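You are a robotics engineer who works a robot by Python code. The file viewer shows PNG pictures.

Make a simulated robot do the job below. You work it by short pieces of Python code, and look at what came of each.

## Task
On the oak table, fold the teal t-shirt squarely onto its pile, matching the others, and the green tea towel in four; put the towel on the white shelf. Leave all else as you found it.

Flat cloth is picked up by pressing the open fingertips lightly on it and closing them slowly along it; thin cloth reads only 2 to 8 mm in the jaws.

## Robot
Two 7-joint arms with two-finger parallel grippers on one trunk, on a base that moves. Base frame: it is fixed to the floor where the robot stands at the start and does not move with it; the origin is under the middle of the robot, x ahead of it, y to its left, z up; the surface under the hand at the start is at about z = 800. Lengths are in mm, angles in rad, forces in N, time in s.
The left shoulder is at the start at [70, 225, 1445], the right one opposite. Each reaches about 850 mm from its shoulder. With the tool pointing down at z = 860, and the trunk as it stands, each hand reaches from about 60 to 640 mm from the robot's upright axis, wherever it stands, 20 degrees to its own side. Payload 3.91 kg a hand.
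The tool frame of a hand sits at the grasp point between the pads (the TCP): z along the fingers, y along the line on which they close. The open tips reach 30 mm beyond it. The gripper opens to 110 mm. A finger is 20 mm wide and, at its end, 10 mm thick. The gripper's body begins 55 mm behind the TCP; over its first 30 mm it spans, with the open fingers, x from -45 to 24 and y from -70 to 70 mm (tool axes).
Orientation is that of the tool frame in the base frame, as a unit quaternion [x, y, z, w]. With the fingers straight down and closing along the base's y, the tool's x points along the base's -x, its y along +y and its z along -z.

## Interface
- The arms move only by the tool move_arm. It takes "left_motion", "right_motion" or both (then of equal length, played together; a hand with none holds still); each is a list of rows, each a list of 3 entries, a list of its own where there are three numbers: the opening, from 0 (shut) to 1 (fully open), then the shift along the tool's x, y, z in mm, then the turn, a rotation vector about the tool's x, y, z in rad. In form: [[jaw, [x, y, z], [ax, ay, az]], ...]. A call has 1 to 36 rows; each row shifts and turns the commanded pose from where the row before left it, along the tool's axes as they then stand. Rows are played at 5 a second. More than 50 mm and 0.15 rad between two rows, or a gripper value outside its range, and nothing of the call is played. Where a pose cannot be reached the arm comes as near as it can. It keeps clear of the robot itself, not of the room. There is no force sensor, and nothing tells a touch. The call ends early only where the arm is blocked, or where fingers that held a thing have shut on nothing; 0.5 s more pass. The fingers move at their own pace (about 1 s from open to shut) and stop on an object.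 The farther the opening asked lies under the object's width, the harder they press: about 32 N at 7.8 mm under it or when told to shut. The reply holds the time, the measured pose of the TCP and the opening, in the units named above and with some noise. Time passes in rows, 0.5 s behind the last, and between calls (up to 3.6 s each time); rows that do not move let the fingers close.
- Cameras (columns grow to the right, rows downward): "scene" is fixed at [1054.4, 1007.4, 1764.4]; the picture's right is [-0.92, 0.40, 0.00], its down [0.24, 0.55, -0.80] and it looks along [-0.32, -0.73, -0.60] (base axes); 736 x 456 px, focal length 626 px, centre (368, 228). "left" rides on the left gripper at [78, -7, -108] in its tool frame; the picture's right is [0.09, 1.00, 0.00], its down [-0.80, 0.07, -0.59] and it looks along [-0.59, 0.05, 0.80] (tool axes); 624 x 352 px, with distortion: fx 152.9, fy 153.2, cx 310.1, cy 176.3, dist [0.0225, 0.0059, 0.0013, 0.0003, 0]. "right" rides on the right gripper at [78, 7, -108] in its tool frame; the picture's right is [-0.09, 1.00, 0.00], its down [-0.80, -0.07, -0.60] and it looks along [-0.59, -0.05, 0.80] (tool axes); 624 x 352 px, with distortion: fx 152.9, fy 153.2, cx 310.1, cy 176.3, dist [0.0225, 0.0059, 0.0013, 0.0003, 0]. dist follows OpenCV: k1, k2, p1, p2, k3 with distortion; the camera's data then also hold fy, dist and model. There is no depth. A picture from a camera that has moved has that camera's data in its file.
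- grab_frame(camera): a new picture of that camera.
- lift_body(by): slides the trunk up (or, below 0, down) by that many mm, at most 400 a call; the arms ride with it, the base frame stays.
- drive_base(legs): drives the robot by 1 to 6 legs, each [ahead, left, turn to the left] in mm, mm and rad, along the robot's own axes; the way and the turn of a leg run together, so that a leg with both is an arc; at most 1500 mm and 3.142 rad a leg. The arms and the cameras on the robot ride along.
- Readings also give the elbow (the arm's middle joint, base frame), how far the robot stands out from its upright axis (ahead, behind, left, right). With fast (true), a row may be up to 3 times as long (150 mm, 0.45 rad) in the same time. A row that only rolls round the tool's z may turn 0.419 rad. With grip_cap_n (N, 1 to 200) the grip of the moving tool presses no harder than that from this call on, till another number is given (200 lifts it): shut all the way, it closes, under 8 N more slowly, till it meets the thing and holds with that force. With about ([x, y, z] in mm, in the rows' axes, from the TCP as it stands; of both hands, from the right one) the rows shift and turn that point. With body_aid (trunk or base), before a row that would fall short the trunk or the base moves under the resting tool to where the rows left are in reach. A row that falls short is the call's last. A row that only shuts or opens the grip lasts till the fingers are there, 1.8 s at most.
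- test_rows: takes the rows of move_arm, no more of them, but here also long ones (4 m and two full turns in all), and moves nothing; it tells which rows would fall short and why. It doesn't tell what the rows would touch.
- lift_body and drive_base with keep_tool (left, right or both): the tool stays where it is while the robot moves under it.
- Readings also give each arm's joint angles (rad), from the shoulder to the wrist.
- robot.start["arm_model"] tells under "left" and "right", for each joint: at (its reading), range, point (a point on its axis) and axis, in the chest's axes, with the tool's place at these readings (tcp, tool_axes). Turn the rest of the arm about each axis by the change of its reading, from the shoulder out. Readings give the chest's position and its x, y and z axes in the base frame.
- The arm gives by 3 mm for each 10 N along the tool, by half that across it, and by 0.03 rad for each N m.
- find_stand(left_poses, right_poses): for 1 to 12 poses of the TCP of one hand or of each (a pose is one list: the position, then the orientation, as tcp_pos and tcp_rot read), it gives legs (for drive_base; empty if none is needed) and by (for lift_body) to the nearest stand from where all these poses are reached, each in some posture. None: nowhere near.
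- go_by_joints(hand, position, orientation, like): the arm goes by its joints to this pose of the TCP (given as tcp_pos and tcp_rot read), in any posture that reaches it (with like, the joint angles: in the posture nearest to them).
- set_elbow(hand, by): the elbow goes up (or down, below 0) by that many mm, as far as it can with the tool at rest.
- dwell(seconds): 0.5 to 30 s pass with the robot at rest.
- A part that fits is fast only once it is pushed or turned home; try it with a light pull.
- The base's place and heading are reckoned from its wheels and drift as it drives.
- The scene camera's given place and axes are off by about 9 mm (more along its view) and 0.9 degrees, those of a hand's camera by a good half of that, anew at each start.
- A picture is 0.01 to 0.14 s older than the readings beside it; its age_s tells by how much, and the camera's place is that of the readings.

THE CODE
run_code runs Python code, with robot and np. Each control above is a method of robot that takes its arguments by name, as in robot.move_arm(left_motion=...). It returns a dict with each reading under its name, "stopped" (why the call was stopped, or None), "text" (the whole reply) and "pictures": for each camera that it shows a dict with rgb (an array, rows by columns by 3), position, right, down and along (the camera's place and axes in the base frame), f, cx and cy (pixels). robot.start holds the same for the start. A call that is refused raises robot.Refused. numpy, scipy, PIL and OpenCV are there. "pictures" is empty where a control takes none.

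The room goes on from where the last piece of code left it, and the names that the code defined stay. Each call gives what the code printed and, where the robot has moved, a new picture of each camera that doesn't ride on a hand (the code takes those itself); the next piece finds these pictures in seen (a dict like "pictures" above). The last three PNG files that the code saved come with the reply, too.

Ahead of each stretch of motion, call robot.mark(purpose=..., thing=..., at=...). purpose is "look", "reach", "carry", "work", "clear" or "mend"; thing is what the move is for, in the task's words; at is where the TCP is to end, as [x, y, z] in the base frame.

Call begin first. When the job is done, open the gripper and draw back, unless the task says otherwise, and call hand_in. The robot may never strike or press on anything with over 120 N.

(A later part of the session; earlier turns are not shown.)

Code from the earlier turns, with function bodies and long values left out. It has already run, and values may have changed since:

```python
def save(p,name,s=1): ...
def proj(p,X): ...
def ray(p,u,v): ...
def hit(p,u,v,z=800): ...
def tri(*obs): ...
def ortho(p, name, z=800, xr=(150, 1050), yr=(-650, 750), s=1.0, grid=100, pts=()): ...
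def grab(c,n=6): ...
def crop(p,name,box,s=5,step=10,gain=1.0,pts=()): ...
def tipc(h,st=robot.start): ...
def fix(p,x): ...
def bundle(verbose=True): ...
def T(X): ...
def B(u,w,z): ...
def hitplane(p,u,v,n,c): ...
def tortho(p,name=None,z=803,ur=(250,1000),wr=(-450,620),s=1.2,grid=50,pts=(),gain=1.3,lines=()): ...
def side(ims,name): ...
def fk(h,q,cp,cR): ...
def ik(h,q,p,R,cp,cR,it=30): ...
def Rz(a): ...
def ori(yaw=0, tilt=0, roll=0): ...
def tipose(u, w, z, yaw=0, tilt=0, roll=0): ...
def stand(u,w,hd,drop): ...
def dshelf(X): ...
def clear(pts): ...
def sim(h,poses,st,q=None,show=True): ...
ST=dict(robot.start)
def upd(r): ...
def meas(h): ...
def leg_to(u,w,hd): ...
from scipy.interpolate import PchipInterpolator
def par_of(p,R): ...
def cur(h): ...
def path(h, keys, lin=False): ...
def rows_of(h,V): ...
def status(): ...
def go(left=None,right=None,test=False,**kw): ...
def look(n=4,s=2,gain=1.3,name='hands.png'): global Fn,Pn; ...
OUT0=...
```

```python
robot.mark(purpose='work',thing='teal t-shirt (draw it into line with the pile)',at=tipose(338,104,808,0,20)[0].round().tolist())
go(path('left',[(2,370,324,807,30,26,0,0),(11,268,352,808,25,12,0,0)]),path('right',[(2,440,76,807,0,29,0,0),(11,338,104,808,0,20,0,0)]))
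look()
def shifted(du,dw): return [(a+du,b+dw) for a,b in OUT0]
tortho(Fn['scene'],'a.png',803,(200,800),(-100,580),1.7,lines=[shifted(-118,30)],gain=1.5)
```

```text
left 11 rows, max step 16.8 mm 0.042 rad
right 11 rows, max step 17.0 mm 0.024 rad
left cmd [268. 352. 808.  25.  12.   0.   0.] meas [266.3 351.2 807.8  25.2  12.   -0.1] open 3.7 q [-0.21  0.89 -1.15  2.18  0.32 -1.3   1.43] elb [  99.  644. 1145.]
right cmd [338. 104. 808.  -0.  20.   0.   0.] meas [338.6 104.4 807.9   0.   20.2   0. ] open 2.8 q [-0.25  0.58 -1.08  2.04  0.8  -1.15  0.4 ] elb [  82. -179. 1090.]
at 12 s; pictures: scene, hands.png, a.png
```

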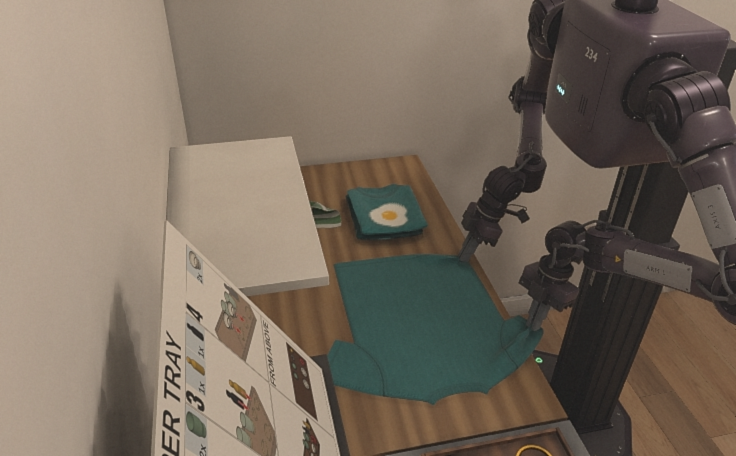

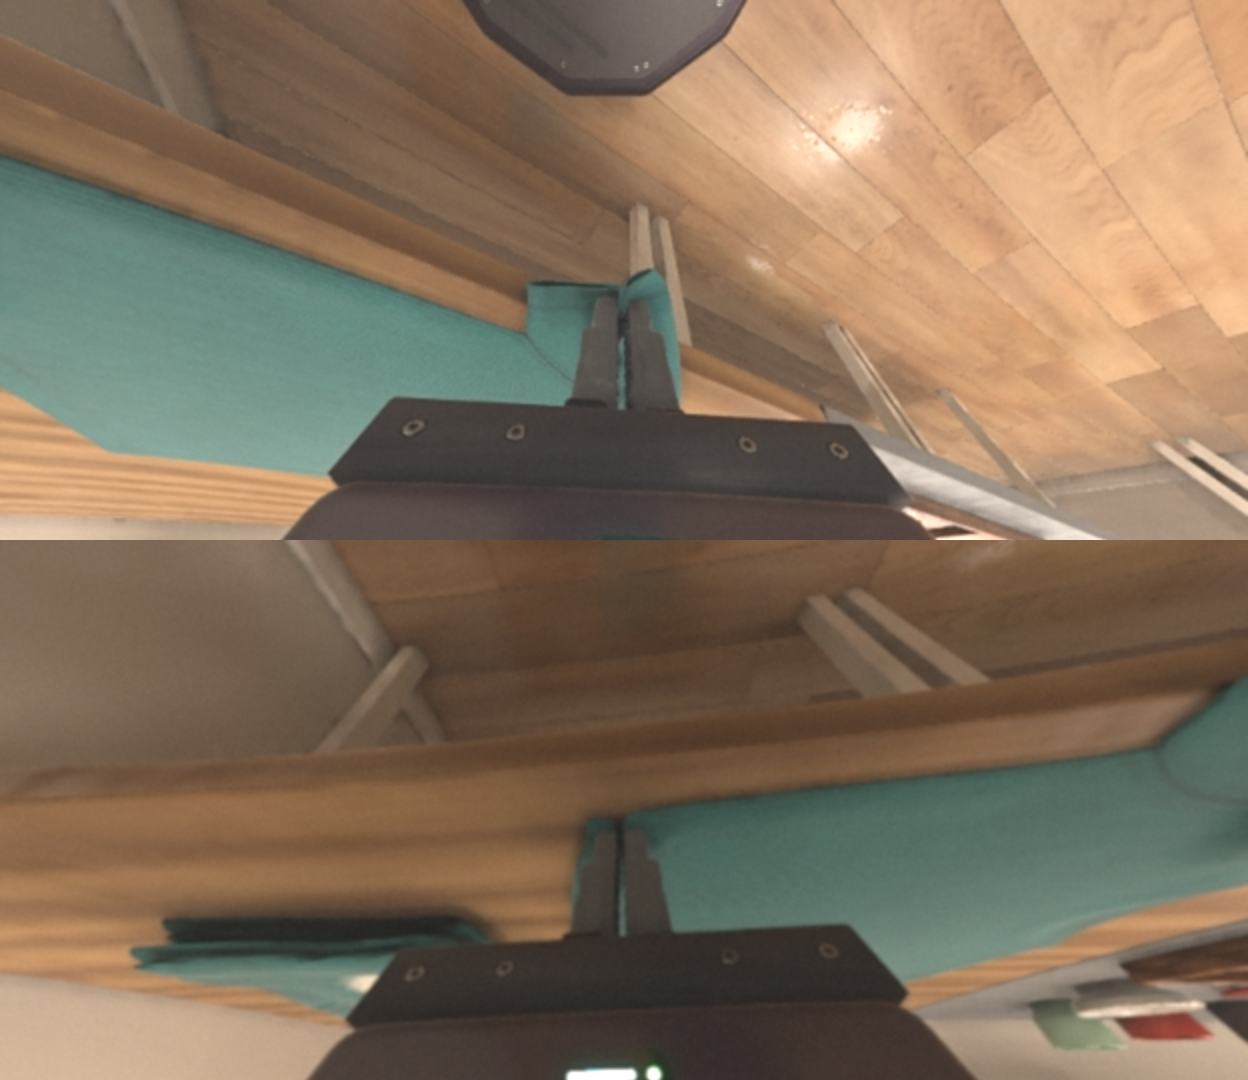

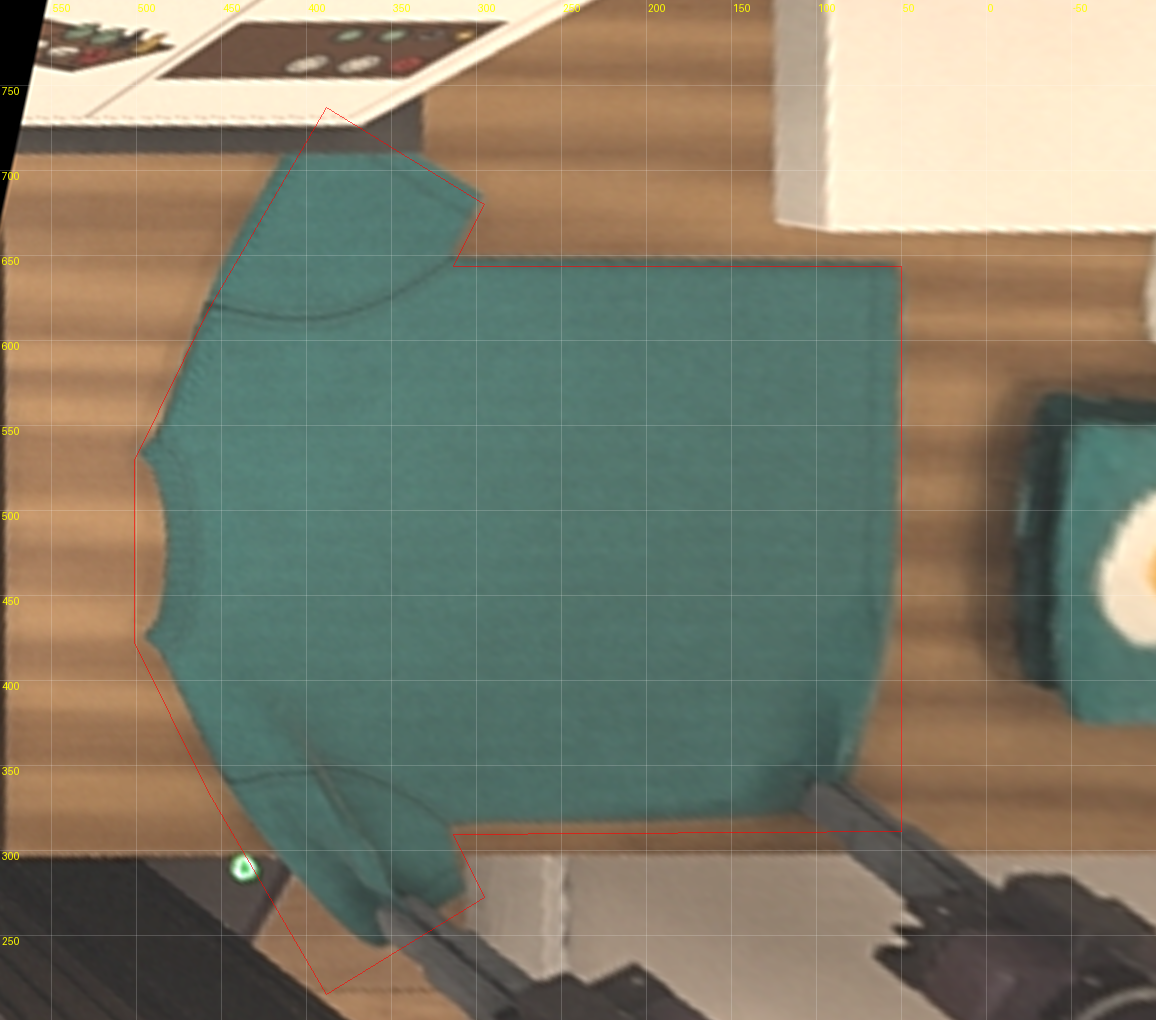

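```python
def arc(h,end,n,H,ease=True,hold=0):
    c=cur(h); end=np.array(end,float); s=np.arange(1,n+1)/n
    if ease: s=0.5*s+0.5*(3*s*s-2*s**3)
    a=np.pi*s; f=(1-np.cos(a))/2
    V=c+(end-c)*s[:,None]
    V[:,:2]=c[:2]+(end[:2]-c[:2])*f[:,None]
    V[:,2]=c[2]+(end[2]-c[2])*f+H*np.sin(a)
    return V
L=arc('left',(512,352,822,-22,-28,0,0),18,108); R_=arc('right',(440,100,820,0,-26,0,0),18,46)
go(L,R_,test=True)
```

```text
left 18 rows, max step 28.1 mm 0.075 rad
right 18 rows, max step 13.0 mm 0.056 rad
left hand would fall short: row 8, 9, 10, 11, 12, 13, 14, 15, 16, 17, 18 (row 8: the arm would meet the robot's body; short by 18.0 mm and 0.052 rad; another posture of the arm reaches the last pose; with body_aid the robot looks for a place from which the rows are in reach)
at 12 s; pictures: scene
```

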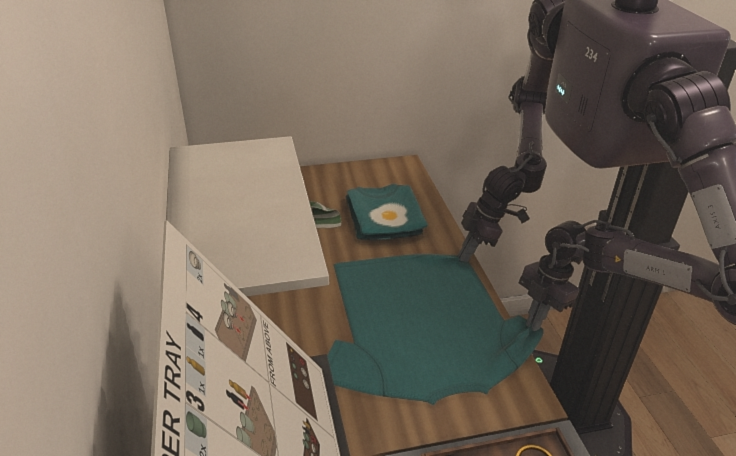

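```python
def sched(V,h,col,keys):
    c=cur(h); K=np.array([(0,c[col])]+keys,float); V[:,col]=PchipInterpolator(K[:,0],K[:,1])(np.arange(1,len(V)+1)); return V
def chest(): return np.array(ST['chest position']),np.array(ST['chest axes']).T
def simV(h,V,every=3):
    q=np.array(ST[h+'_joint angles']); cp,cR=chest()
    for i,v in enumerate(V):
        q,ep,er,pts=ik(h,q,*tipose(*v[:6]),cp,cR)
        if i%every==every-1 or i==len(V)-1: print(i+1,v[:6].round(0),'q',q.round(2),'err %.0f %.2f'%(ep,er),'elb',T(pts[3]).round(0),'wr',T(pts[5]).round(0),'shelf %.0f wall %.0f'%clear(pts))
print(T(fk('left',ST['left_joint angles'],*chest())[0]),T(meas('left')[0]))
simV('left',L)
L=arc('left',(512,352,822,-22,-27,0,0),20,100); R_=arc('right',(440,100,820,0,-26,0,0),20,44)
sched(L,'left',4,[(8,10),(12,2),(20,-27)]); sched(L,'left',3,[(10,0),(20,-22)])
simV('left',L); go(L,R_,test=True)
```

```text
[259.123 348.267 839.765] [260.681 348.507 839.2  ]
3 [277. 352. 848.  19.   7.   0.] q [-0.63  0.65 -0.54  2.3  -0.03 -1.38  1.18] err 0 0.00 elb [   2.  595. 1137.] wr [ 251.  343. 1068.] shelf 422 wall 713
6 [317. 352. 897.  11.   0.   0.] q [-0.63  0.13 -0.22  2.33 -0.22 -1.7   0.66] err 0 0.00 elb [ -26.  455. 1092.] wr [ 317.  352. 1117.] shelf 353 wall 722
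9 [390. 352. 923.   2.  -8.   0.] q [-0.25 -0.01 -0.2   2.13 -0.06 -1.99  0.26] err 7 0.04 elb [  78.  415. 1049.] wr [ 421.  353. 1142.] shelf 249 wall 722
12 [463. 352. 906.  -8. -16.   0.] q [ 0.08 -0.03 -0.19  1.75  0.   -1.99  0.05] err 24 0.13 elb [ 177.  409. 1048.] wr [ 524.  343. 1121.] shelf 146 wall 713
15 [503. 352. 861. -16. -23.   0.] q [ 0.28 -0.04 -0.22  1.36 -0.   -1.99 -0.07] err 11 0.06 elb [ 235.  406. 1062.] wr [ 587.  328. 1068.] shelf 93 wall 698
18 [512. 352. 822. -22. -28.   0.] q [ 0.38 -0.05 -0.26  1.1  -0.03 -1.96 -0.11] err 0 0.00 elb [ 263.  403. 1074.] wr [ 608.  313. 1021.] shelf 99 wall 683
3 [275. 352. 841.  17.  12.   0.] q [-0.36  0.9  -0.92  2.29  0.16 -1.32  1.32] err 0 0.00 elb [  73.  647. 1155.] wr [ 232.  339. 1058.] shelf 441 wall 709
6 [306. 352. 883.  10.  11.   0.] q [-0.62  0.63 -0.49  2.38 -0.04 -1.42  0.98] err 0 0.00 elb [   4.  591. 1133.] wr [ 265.  345. 1101.] shelf 401 wall 715
9 [366. 352. 912.   2.   9.   0.] q [-0.53  0.22 -0.27  2.33 -0.15 -1.62  0.53] err 0 0.00 elb [   1.  483. 1081.] wr [ 332.  351. 1131.] shelf 332 wall 721
12 [436. 352. 910.  -5.   2.   0.] q [-0.23 -0.01 -0.16  2.08 -0.18 -1.83  0.25] err 0 0.00 elb [  84.  416. 1048.] wr [ 429.  353. 1130.] shelf 241 wall 722
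15 [488. 352. 880. -11.  -7.   0.] q [ 0.03 -0.06 -0.12  1.73 -0.21 -1.9   0.12] err 0 0.00 elb [ 162.  401. 1046.] wr [ 514.  347. 1100.] shelf 157 wall 717
18 [510. 352. 842. -18. -18.   0.] q [ 0.24 -0.07 -0.14  1.37 -0.23 -1.93  0.07] err 0 0.00 elb [ 222.  400. 1059.] wr [ 575.  331. 1054.] shelf 109 wall 701
20 [512. 352. 822. -22. -27.   0.] q [ 0.37 -0.07 -0.18  1.11 -0.24 -1.96  0.04] err 0 0.00 elb [ 259.  398. 1073.] wr [ 605.  315. 1023.] shelf 101 wall 685
left 20 rows, max step 25.0 mm 0.088 rad
right 20 rows, max step 11.7 mm 0.050 rad
left hand would fall short: row 11, 12, 13, 14, 15, 16, 17, 18, 19, 20 (row 11: the arm would meet the robot's body; short by 7.0 mm and 0.017 rad; another posture of the arm reaches the last pose; with body_aid the robot looks for a place from which the rows are in reach)
at 12 s; pictures: scene
```

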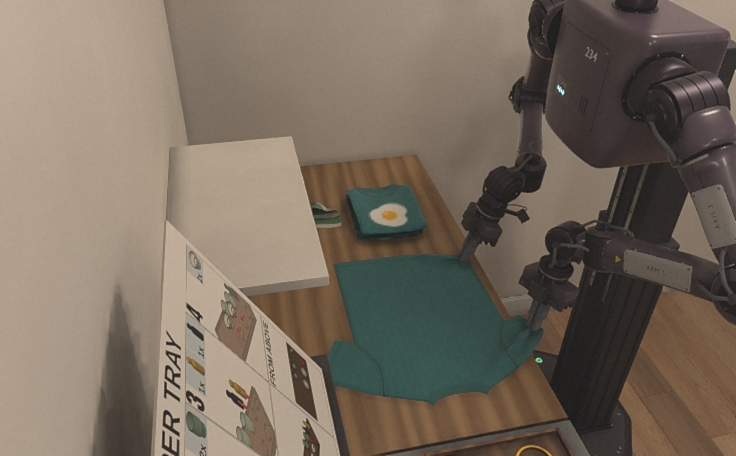

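```python
def tst(**V):
    return robot.test_rows(**{h+'_motion':rows_of(h,v)[0] for h,v in V.items()})['text']
for H,tk,yk in [(100,[(8,14),(12,10),(20,-25)],[(10,0),(20,-22)]),(100,[(8,14),(12,12),(16,0),(20,-18)],[(10,0),(20,-22)]),(100,[(8,14),(12,12),(16,4),(20,-10)],[(10,0),(20,-22)]),(85,[(8,12),(12,5),(20,-25)],[(10,15),(20,-15)]),(85,[(8,12),(12,5),(20,-25)],[(10,22),(20,0)]),(85,[(8,12),(12,5),(20,-25)],[(10,-20),(20,-30)])]:
    L=arc('left',(512,352,822,-22,-27,0,0),20,H); sched(L,'left',4,tk); sched(L,'left',3,yk)
    print(H,tk,yk,tst(left=L))
```

```text
100 [(8, 14), (12, 10), (20, -25)] [(10, 0), (20, -22)] left hand would fall short: row 15, 16, 17, 18, 19, 20 (row 15: the arm would meet the robot's body; short by 19.0 mm and 0.07 rad; another posture of the arm reaches the last pose; with body_aid the robot looks for a place from which the rows are in reach)
100 [(8, 14), (12, 12), (16, 0), (20, -18)] [(10, 0), (20, -22)] left hand would fall short: row 15, 16, 17, 18, 19, 20 (row 15: the arm would meet the robot's body; short by 20.0 mm and 0.07 rad; another posture of the arm reaches the last pose; with body_aid the robot looks for a place from which the rows are in reach)
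100 [(8, 14), (12, 12), (16, 4), (20, -10)] [(10, 0), (20, -22)] left hand would fall short: row 18, 19, 20 (row 18: the arm would meet the robot's body; short by 6.0 mm and 0.035 rad; another posture of the arm reaches the last pose; with body_aid the robot looks for a place from which the rows are in reach)
85 [(8, 12), (12, 5), (20, -25)] [(10, 15), (20, -15)] left hand would fall short: row 16, 17, 18, 19, 20 (row 16: the arm would meet the robot's body; short by 16.0 mm and 0.087 rad; another posture of the arm reaches the last pose; with body_aid the robot looks for a place from which the rows are in reach)
85 [(8, 12), (12, 5), (20, -25)] [(10, 22), (20, 0)] left hand would fall short: row 18, 19, 20 (row 18: the arm would meet the robot's body; short by 6.0 mm and 0.052 rad; another posture of the arm reaches the last pose; with body_aid the robot looks for a place from which the rows are in reach)
85 [(8, 12), (12, 5), (20, -25)] [(10, -20), (20, -30)] every row is in reach
at 12 s; pictures: scene
```

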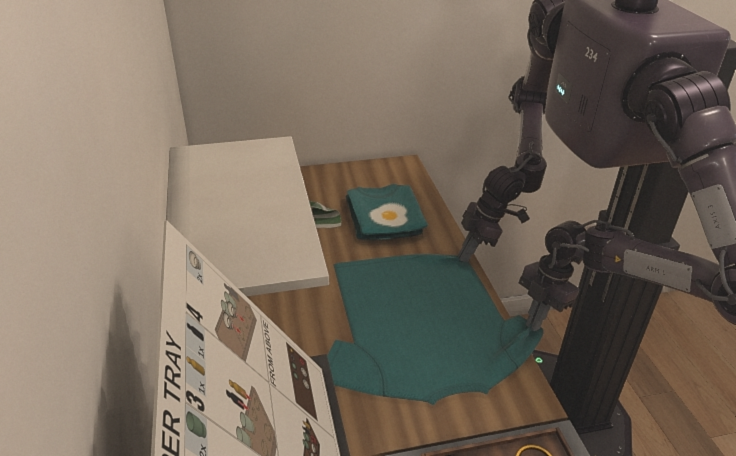

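```python
R_=arc('right',(440,100,820,0,-26,0,0),20,44)
for H in (100,93,85):
    L=arc('left',(512,352,822,-22,-27,0,0),20,H); sched(L,'left',4,[(8,12),(12,5),(20,-25)]); sched(L,'left',3,[(10,-18),(20,-30)])
    t=tst(left=L,right=R_); print(H,t)
    if t.startswith('every'): break
assert t.startswith('every')
robot.mark(purpose='work',thing='teal t-shirt (fold the near side in)',at=tipose(*L[-1,:6])[0].round().tolist())
go(L,R_)
look()
tortho(Fn['scene'],'a.png',806,(280,800),(-100,580),1.7,lines=[[(393,0),(393,550)]],gain=1.5)
```

```text
100 every row is in reach
left 20 rows, max step 24.9 mm 0.101 rad
right 20 rows, max step 11.7 mm 0.050 rad
left cmd [512. 352. 822. -30. -25.   0.   0.] meas [511.6 350.7 821.4 -29.7 -25.    0. ] open 3.6 q [ 1.3   0.09 -2.12  0.87 -1.38  0.28  1.86] elb [ 421.  432. 1255.]
right cmd [440. 100. 820.   0. -26.   0.   0.] meas [440.5  99.9 819.    0.  -26.   -0. ] open 2.8 q [ 1.14  0.3  -1.76  1.17 -1.4   0.09  2.45] elb [ 401.  -97. 1220.]
at 21 s; pictures: scene, hands.png, a.png
```

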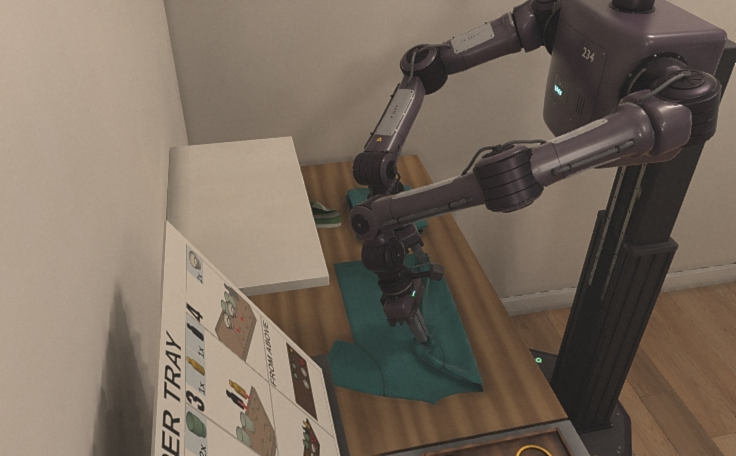

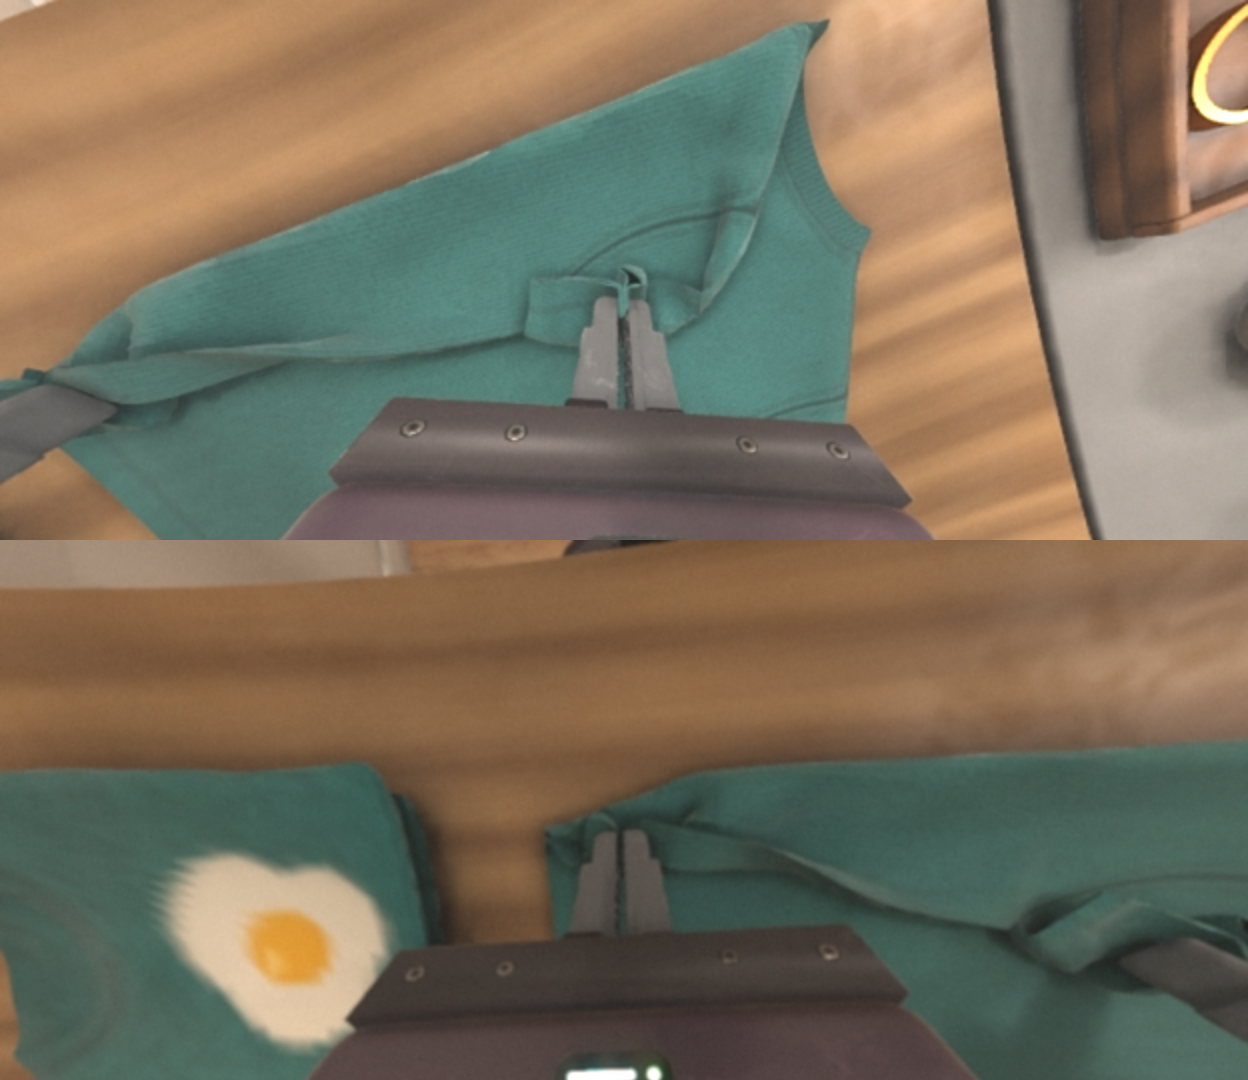

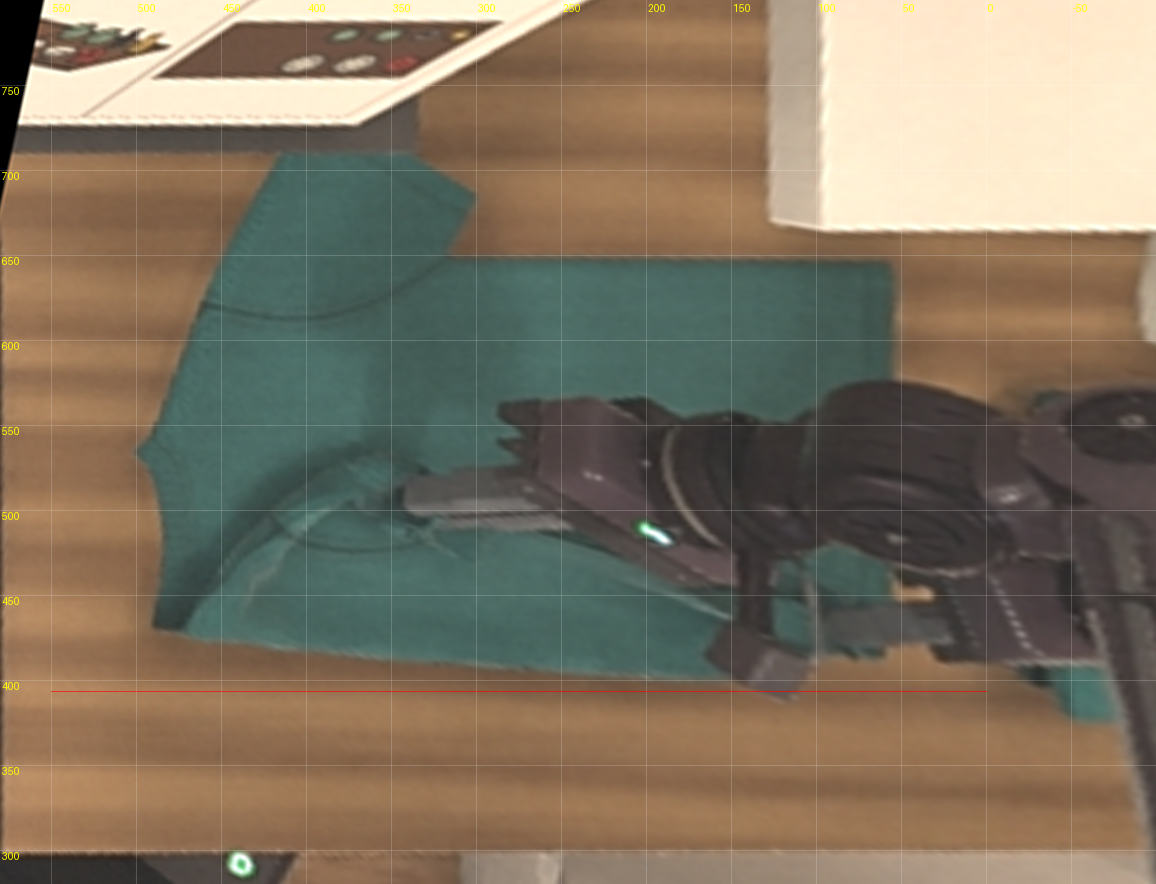

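```python
tortho(Fn['left'],'a.png',808,(340,620),(0,540),2.6,lines=[[(393,0),(393,550)]],gain=1.4)
tortho(Fn['right'],'b.png',808,(340,620),(0,540),2.6,lines=[[(393,0),(393,550)]],gain=1.9)
crop(Pn['left'],'c.png',(230,0,450,200),5,gain=1.4,step=0)
```

```text
at 21 s; pictures: a.png, b.png, c.png
```

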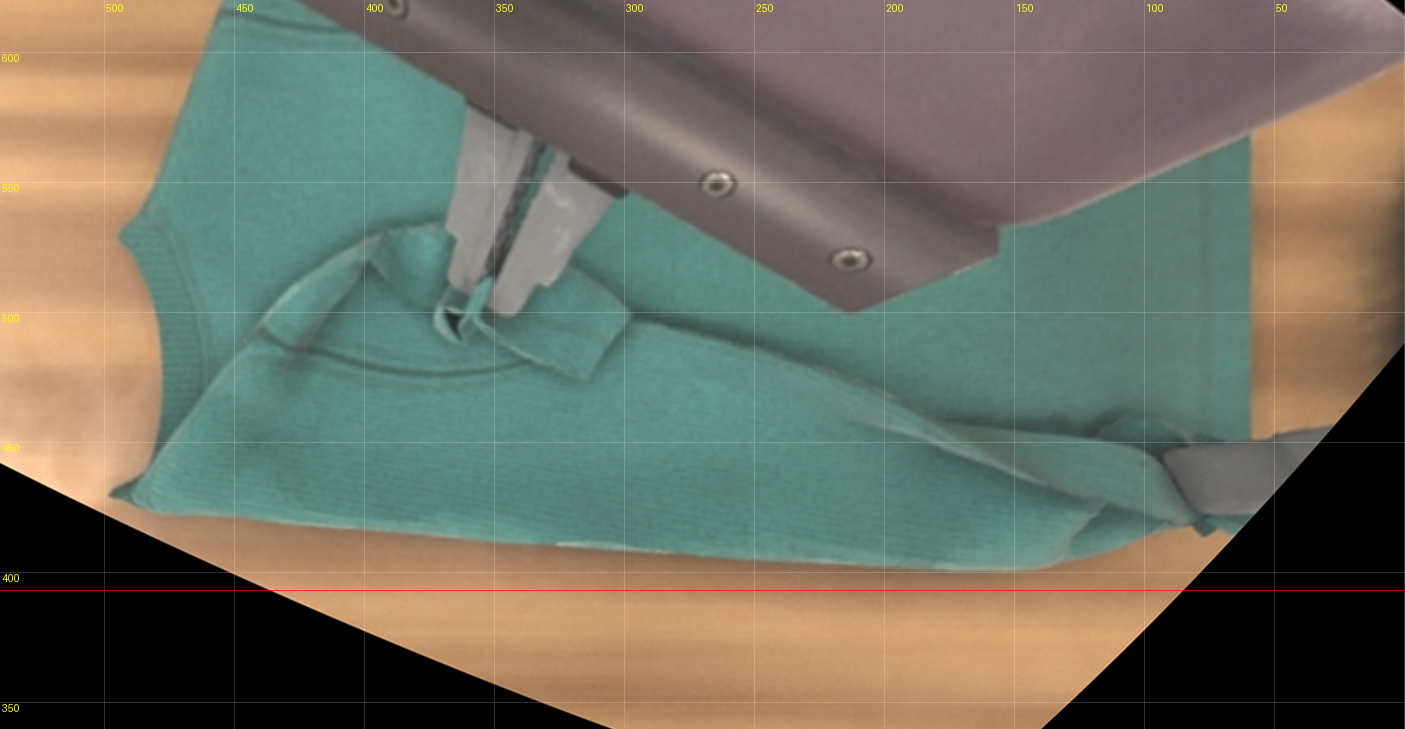

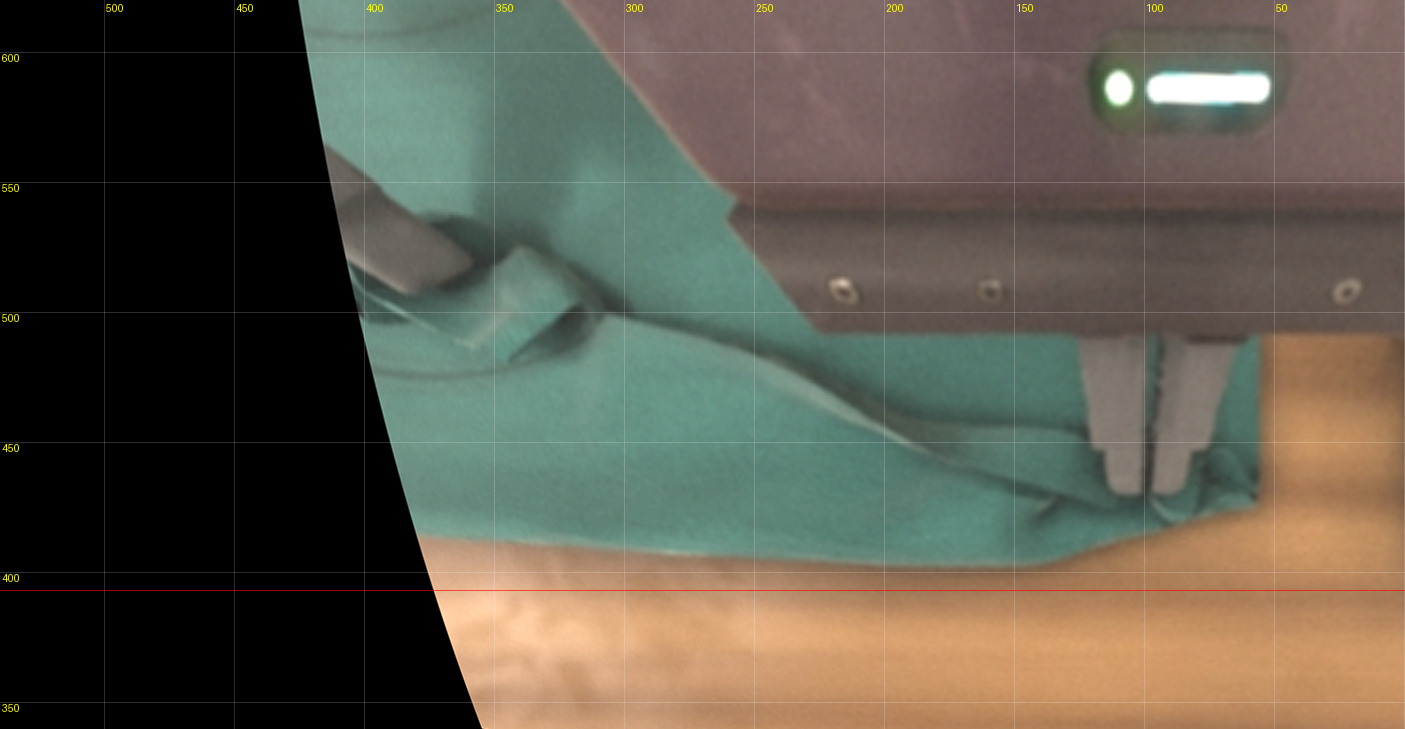

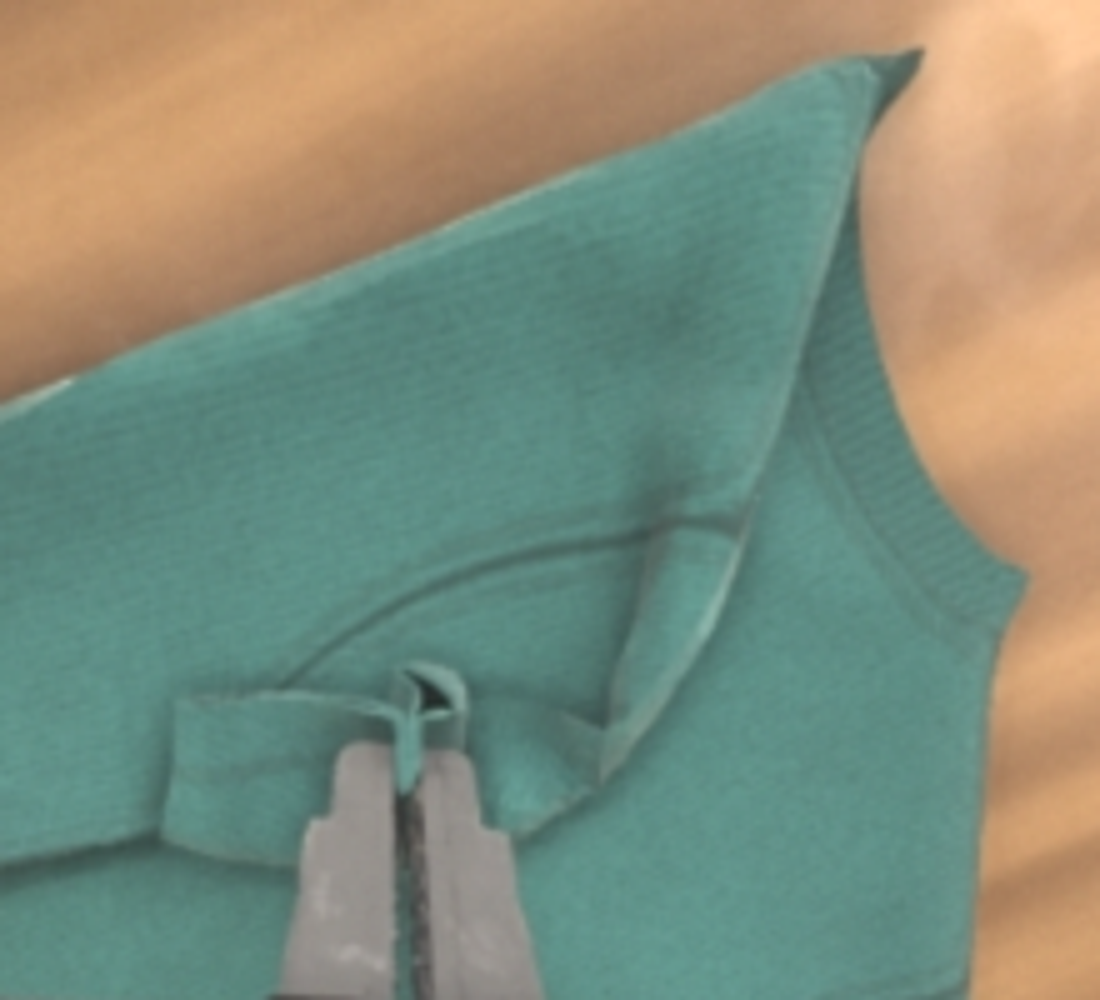

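```python
for tl_,tr_ in [(-55,-55),(-45,-45),(-38,-38),(-30,-30)]:
    L=path('left',[(4,470,356,872,-25,-20,0,0),(8,385,360,898,-15,-15,0,0),(10,368,362,896,-15,-18,0,0),(15,432,362,876,-25,(tl_-18)/2,0,0),(19,468,362,828,-30,tl_,0,0)])
    R_=path('right',[(4,422,99,840,0,-24,0,0),(8,380,98,848,0,-20,0,0),(10,368,98,846,0,-22,0,0),(15,400,97,842,0,(tr_-22)/2,0,0),(19,418,96,826,0,tr_,0,0)])
    print(tl_,tst(left=L,right=R_))
```

```text
-55 left hand would fall short: row 17, 18, 19 (row 17: joint 3, 5 at its end (1 is at the shoulder); short by 7.0 mm and 0.035 rad; no clear posture reaches the last pose from here; it does with the base 100.0 mm ahead and 0.0 to the left and the trunk moved by -150.0; it does with the tool turned by [-0.087, -0.419, -0.297] rad about the base axes; with body_aid the robot looks for a place from which the rows are in reach)
right hand would fall short: row 19 (row 19: joint 3 at its end (1 is at the shoulder); short by 9.0 mm and 0.07 rad; the last pose is in reach with the trunk moved by -150.0 mm; with body_aid the robot looks for a place from which the rows are in reach)
-45 left hand would fall short: row 19 (row 19: joint 3, 5 at its end (1 is at the shoulder); short by 18.0 mm and 0.07 rad; another posture of the arm reaches the last pose; with body_aid the robot looks for a place from which the rows are in reach)
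right hand would fall short: row 19 (row 19: the arm would meet the other arm; short by 5.0 mm and 0.035 rad; another posture of the arm reaches the last pose; with body_aid the robot looks for a place from which the rows are in reach)
-38 every row is in reach
-30 every row is in reach
at 21 s; pictures: scene
```

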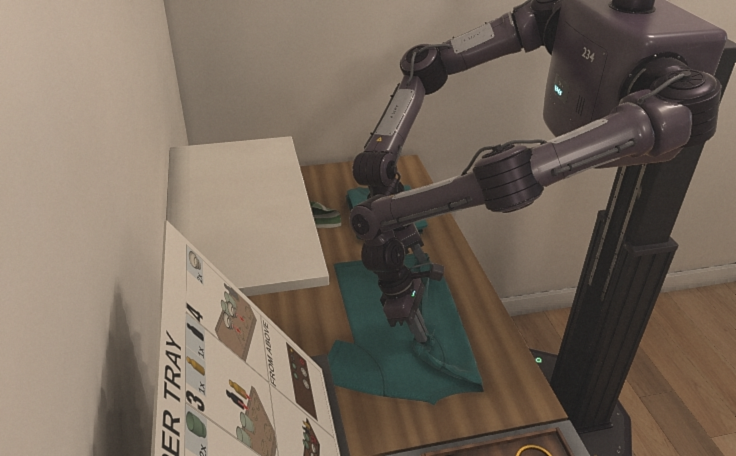

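```python
robot.mark(purpose='mend',thing='teal t-shirt (roll the near crease back to its line)',at=tipose(418,96,826,0,-38)[0].round().tolist())
L=path('left',[(4,470,356,872,-25,-20,0,0),(8,385,360,898,-15,-15,0,0),(10,368,362,896,-15,-18,0,0)])
R_=path('right',[(4,422,99,840,0,-24,0,0),(8,380,98,848,0,-20,0,0),(10,368,98,846,0,-22,0,0)])
go(L,R_); look()
tortho(Fn['scene'],'a.png',806,(280,800),(-100,580),1.7,lines=[[(393,0),(393,550)]],gain=1.5)
```

```text
left 10 rows, max step 26.7 mm 0.065 rad
right 10 rows, max step 12.7 mm 0.025 rad
left cmd [368. 362. 896. -15. -18.   0.   0.] meas [366.3 361.7 895.9 -15.1 -18.1  -0.2] open 3.6 q [ 1.51  0.61 -2.08  1.94 -1.24  0.03  2.61] elb [ 389.  580. 1318.]
right cmd [368.  98. 846.   0. -22.  -0.   0.] meas [367.4  98.5 845.4   0.2 -21.9  -0.1] open 2.8 q [ 1.25  0.47 -1.91  1.68 -1.25  0.02  2.78] elb [ 397. -146. 1252.]
at 24 s; pictures: scene, hands.png, a.png
```

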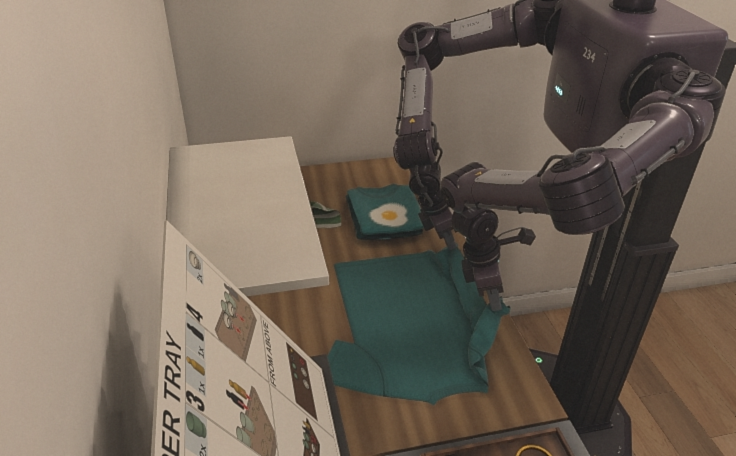

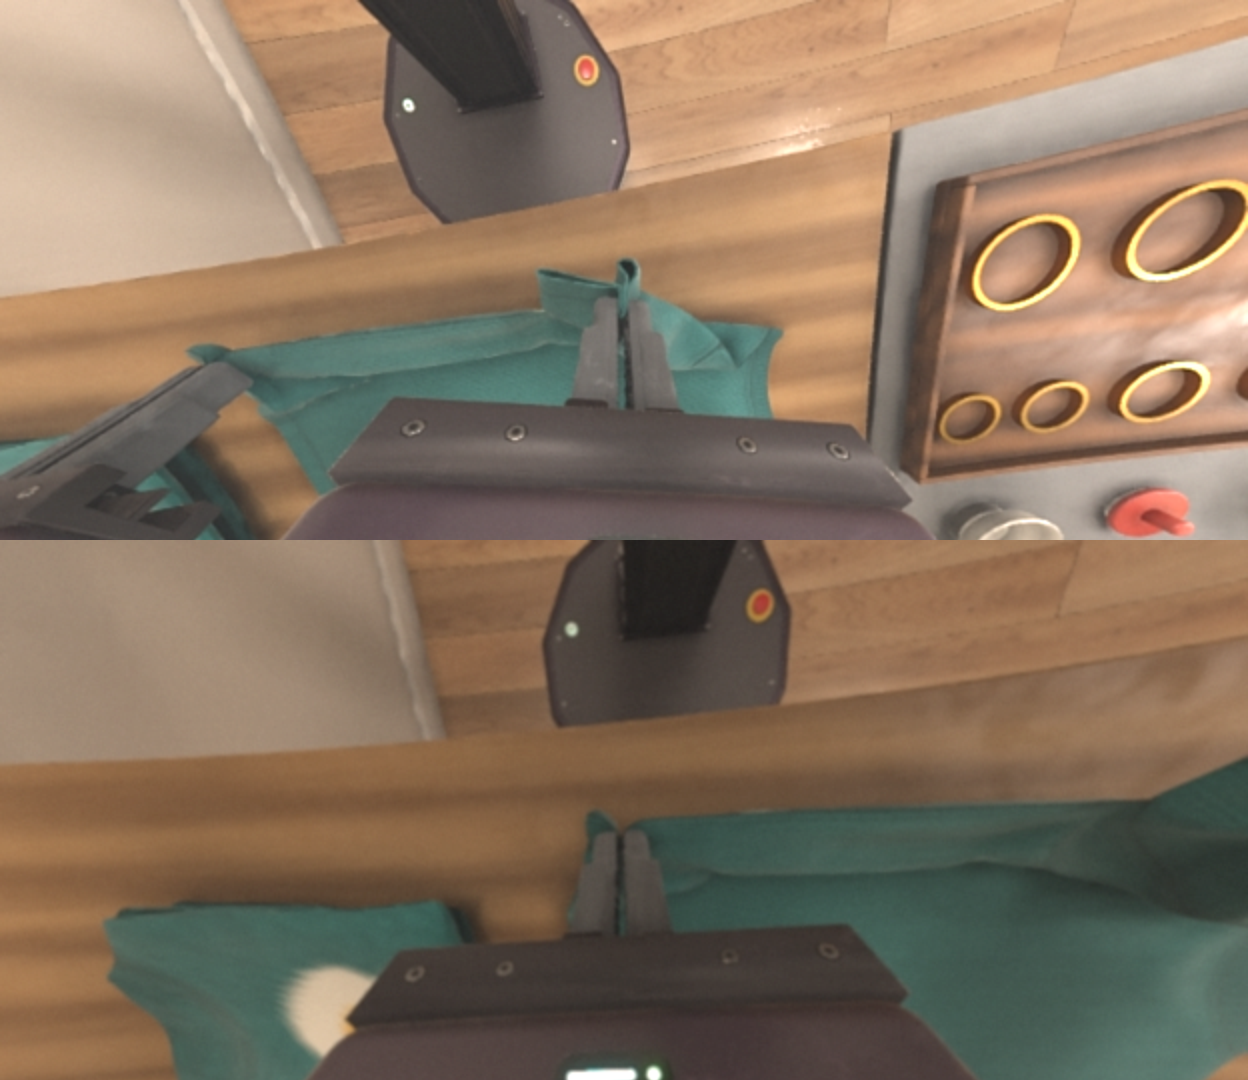

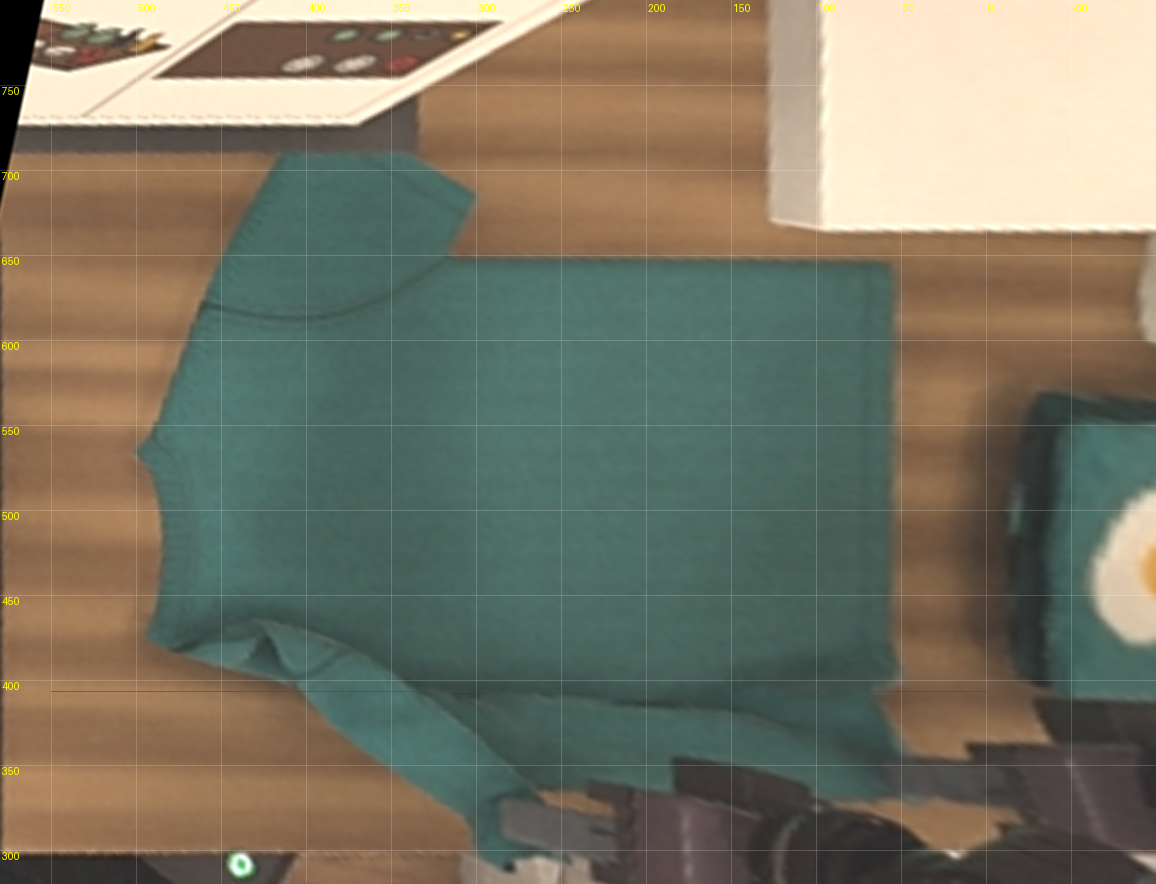

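```python
for tl_,tr_ in [(-38,-38),(-33,-35),(-28,-30)]:
    L=path('left',[(3,315,366,872,-10,-10,0,0),(6,278,368,838,-8,-4,0,0),(9,325,368,876,-12,-10,0,0),(12,393,368,898,-18,-18,0,0),(16,446,368,868,-25,-28,0,0),(20,467,368,828,-30,tl_,0,0)])
    R_=path('right',[(3,357,98,836,0,-18,0,0),(6,350,98,826,0,-15,0,0),(9,364,98,836,0,-18,0,0),(12,388,98,842,0,-24,0,0),(16,408,97,836,0,-31,0,0),(20,419,96,824,0,tr_,0,0)])
    t=tst(left=L,right=R_); print(tl_,t)
    if t.startswith('every'): break
assert t.startswith('every')
go(L,R_); look()
side([tortho(Fn['left'],None,808,(340,620),(0,540),1.7,lines=[[(393,0),(393,550)]],gain=1.4),tortho(Fn['right'],None,808,(340,620),(0,400),1.7,lines=[[(393,0),(393,550)]],gain=1.9)],'b.png')
tortho(Fn['scene'],'a.png',806,(280,800),(-100,580),1.7,lines=[[(393,0),(393,550)]],gain=1.5)
```

```text
-38 every row is in reach
left 20 rows, max step 27.6 mm 0.062 rad
right 20 rows, max step 10.2 mm 0.038 rad
left cmd [467. 368. 828. -30. -38.   0.   0.] meas [466.5 367.6 827.6 -29.9 -37.9  -0.1] open 3.6 q [ 1.32 -0.08 -2.44  0.81 -1.41  0.63  1.86] elb [ 420.  388. 1257.]
right cmd [419.  96. 824.   0. -38.  -0.   0.] meas [419.   95.6 823.3   0.2 -37.7  -0.4] open 2.8 q [ 1.28  0.15 -2.13  1.05 -1.31  0.56  2.44] elb [ 420.  -56. 1249.]
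at 29 s; pictures: scene, hands.png, b.png, a.png
```

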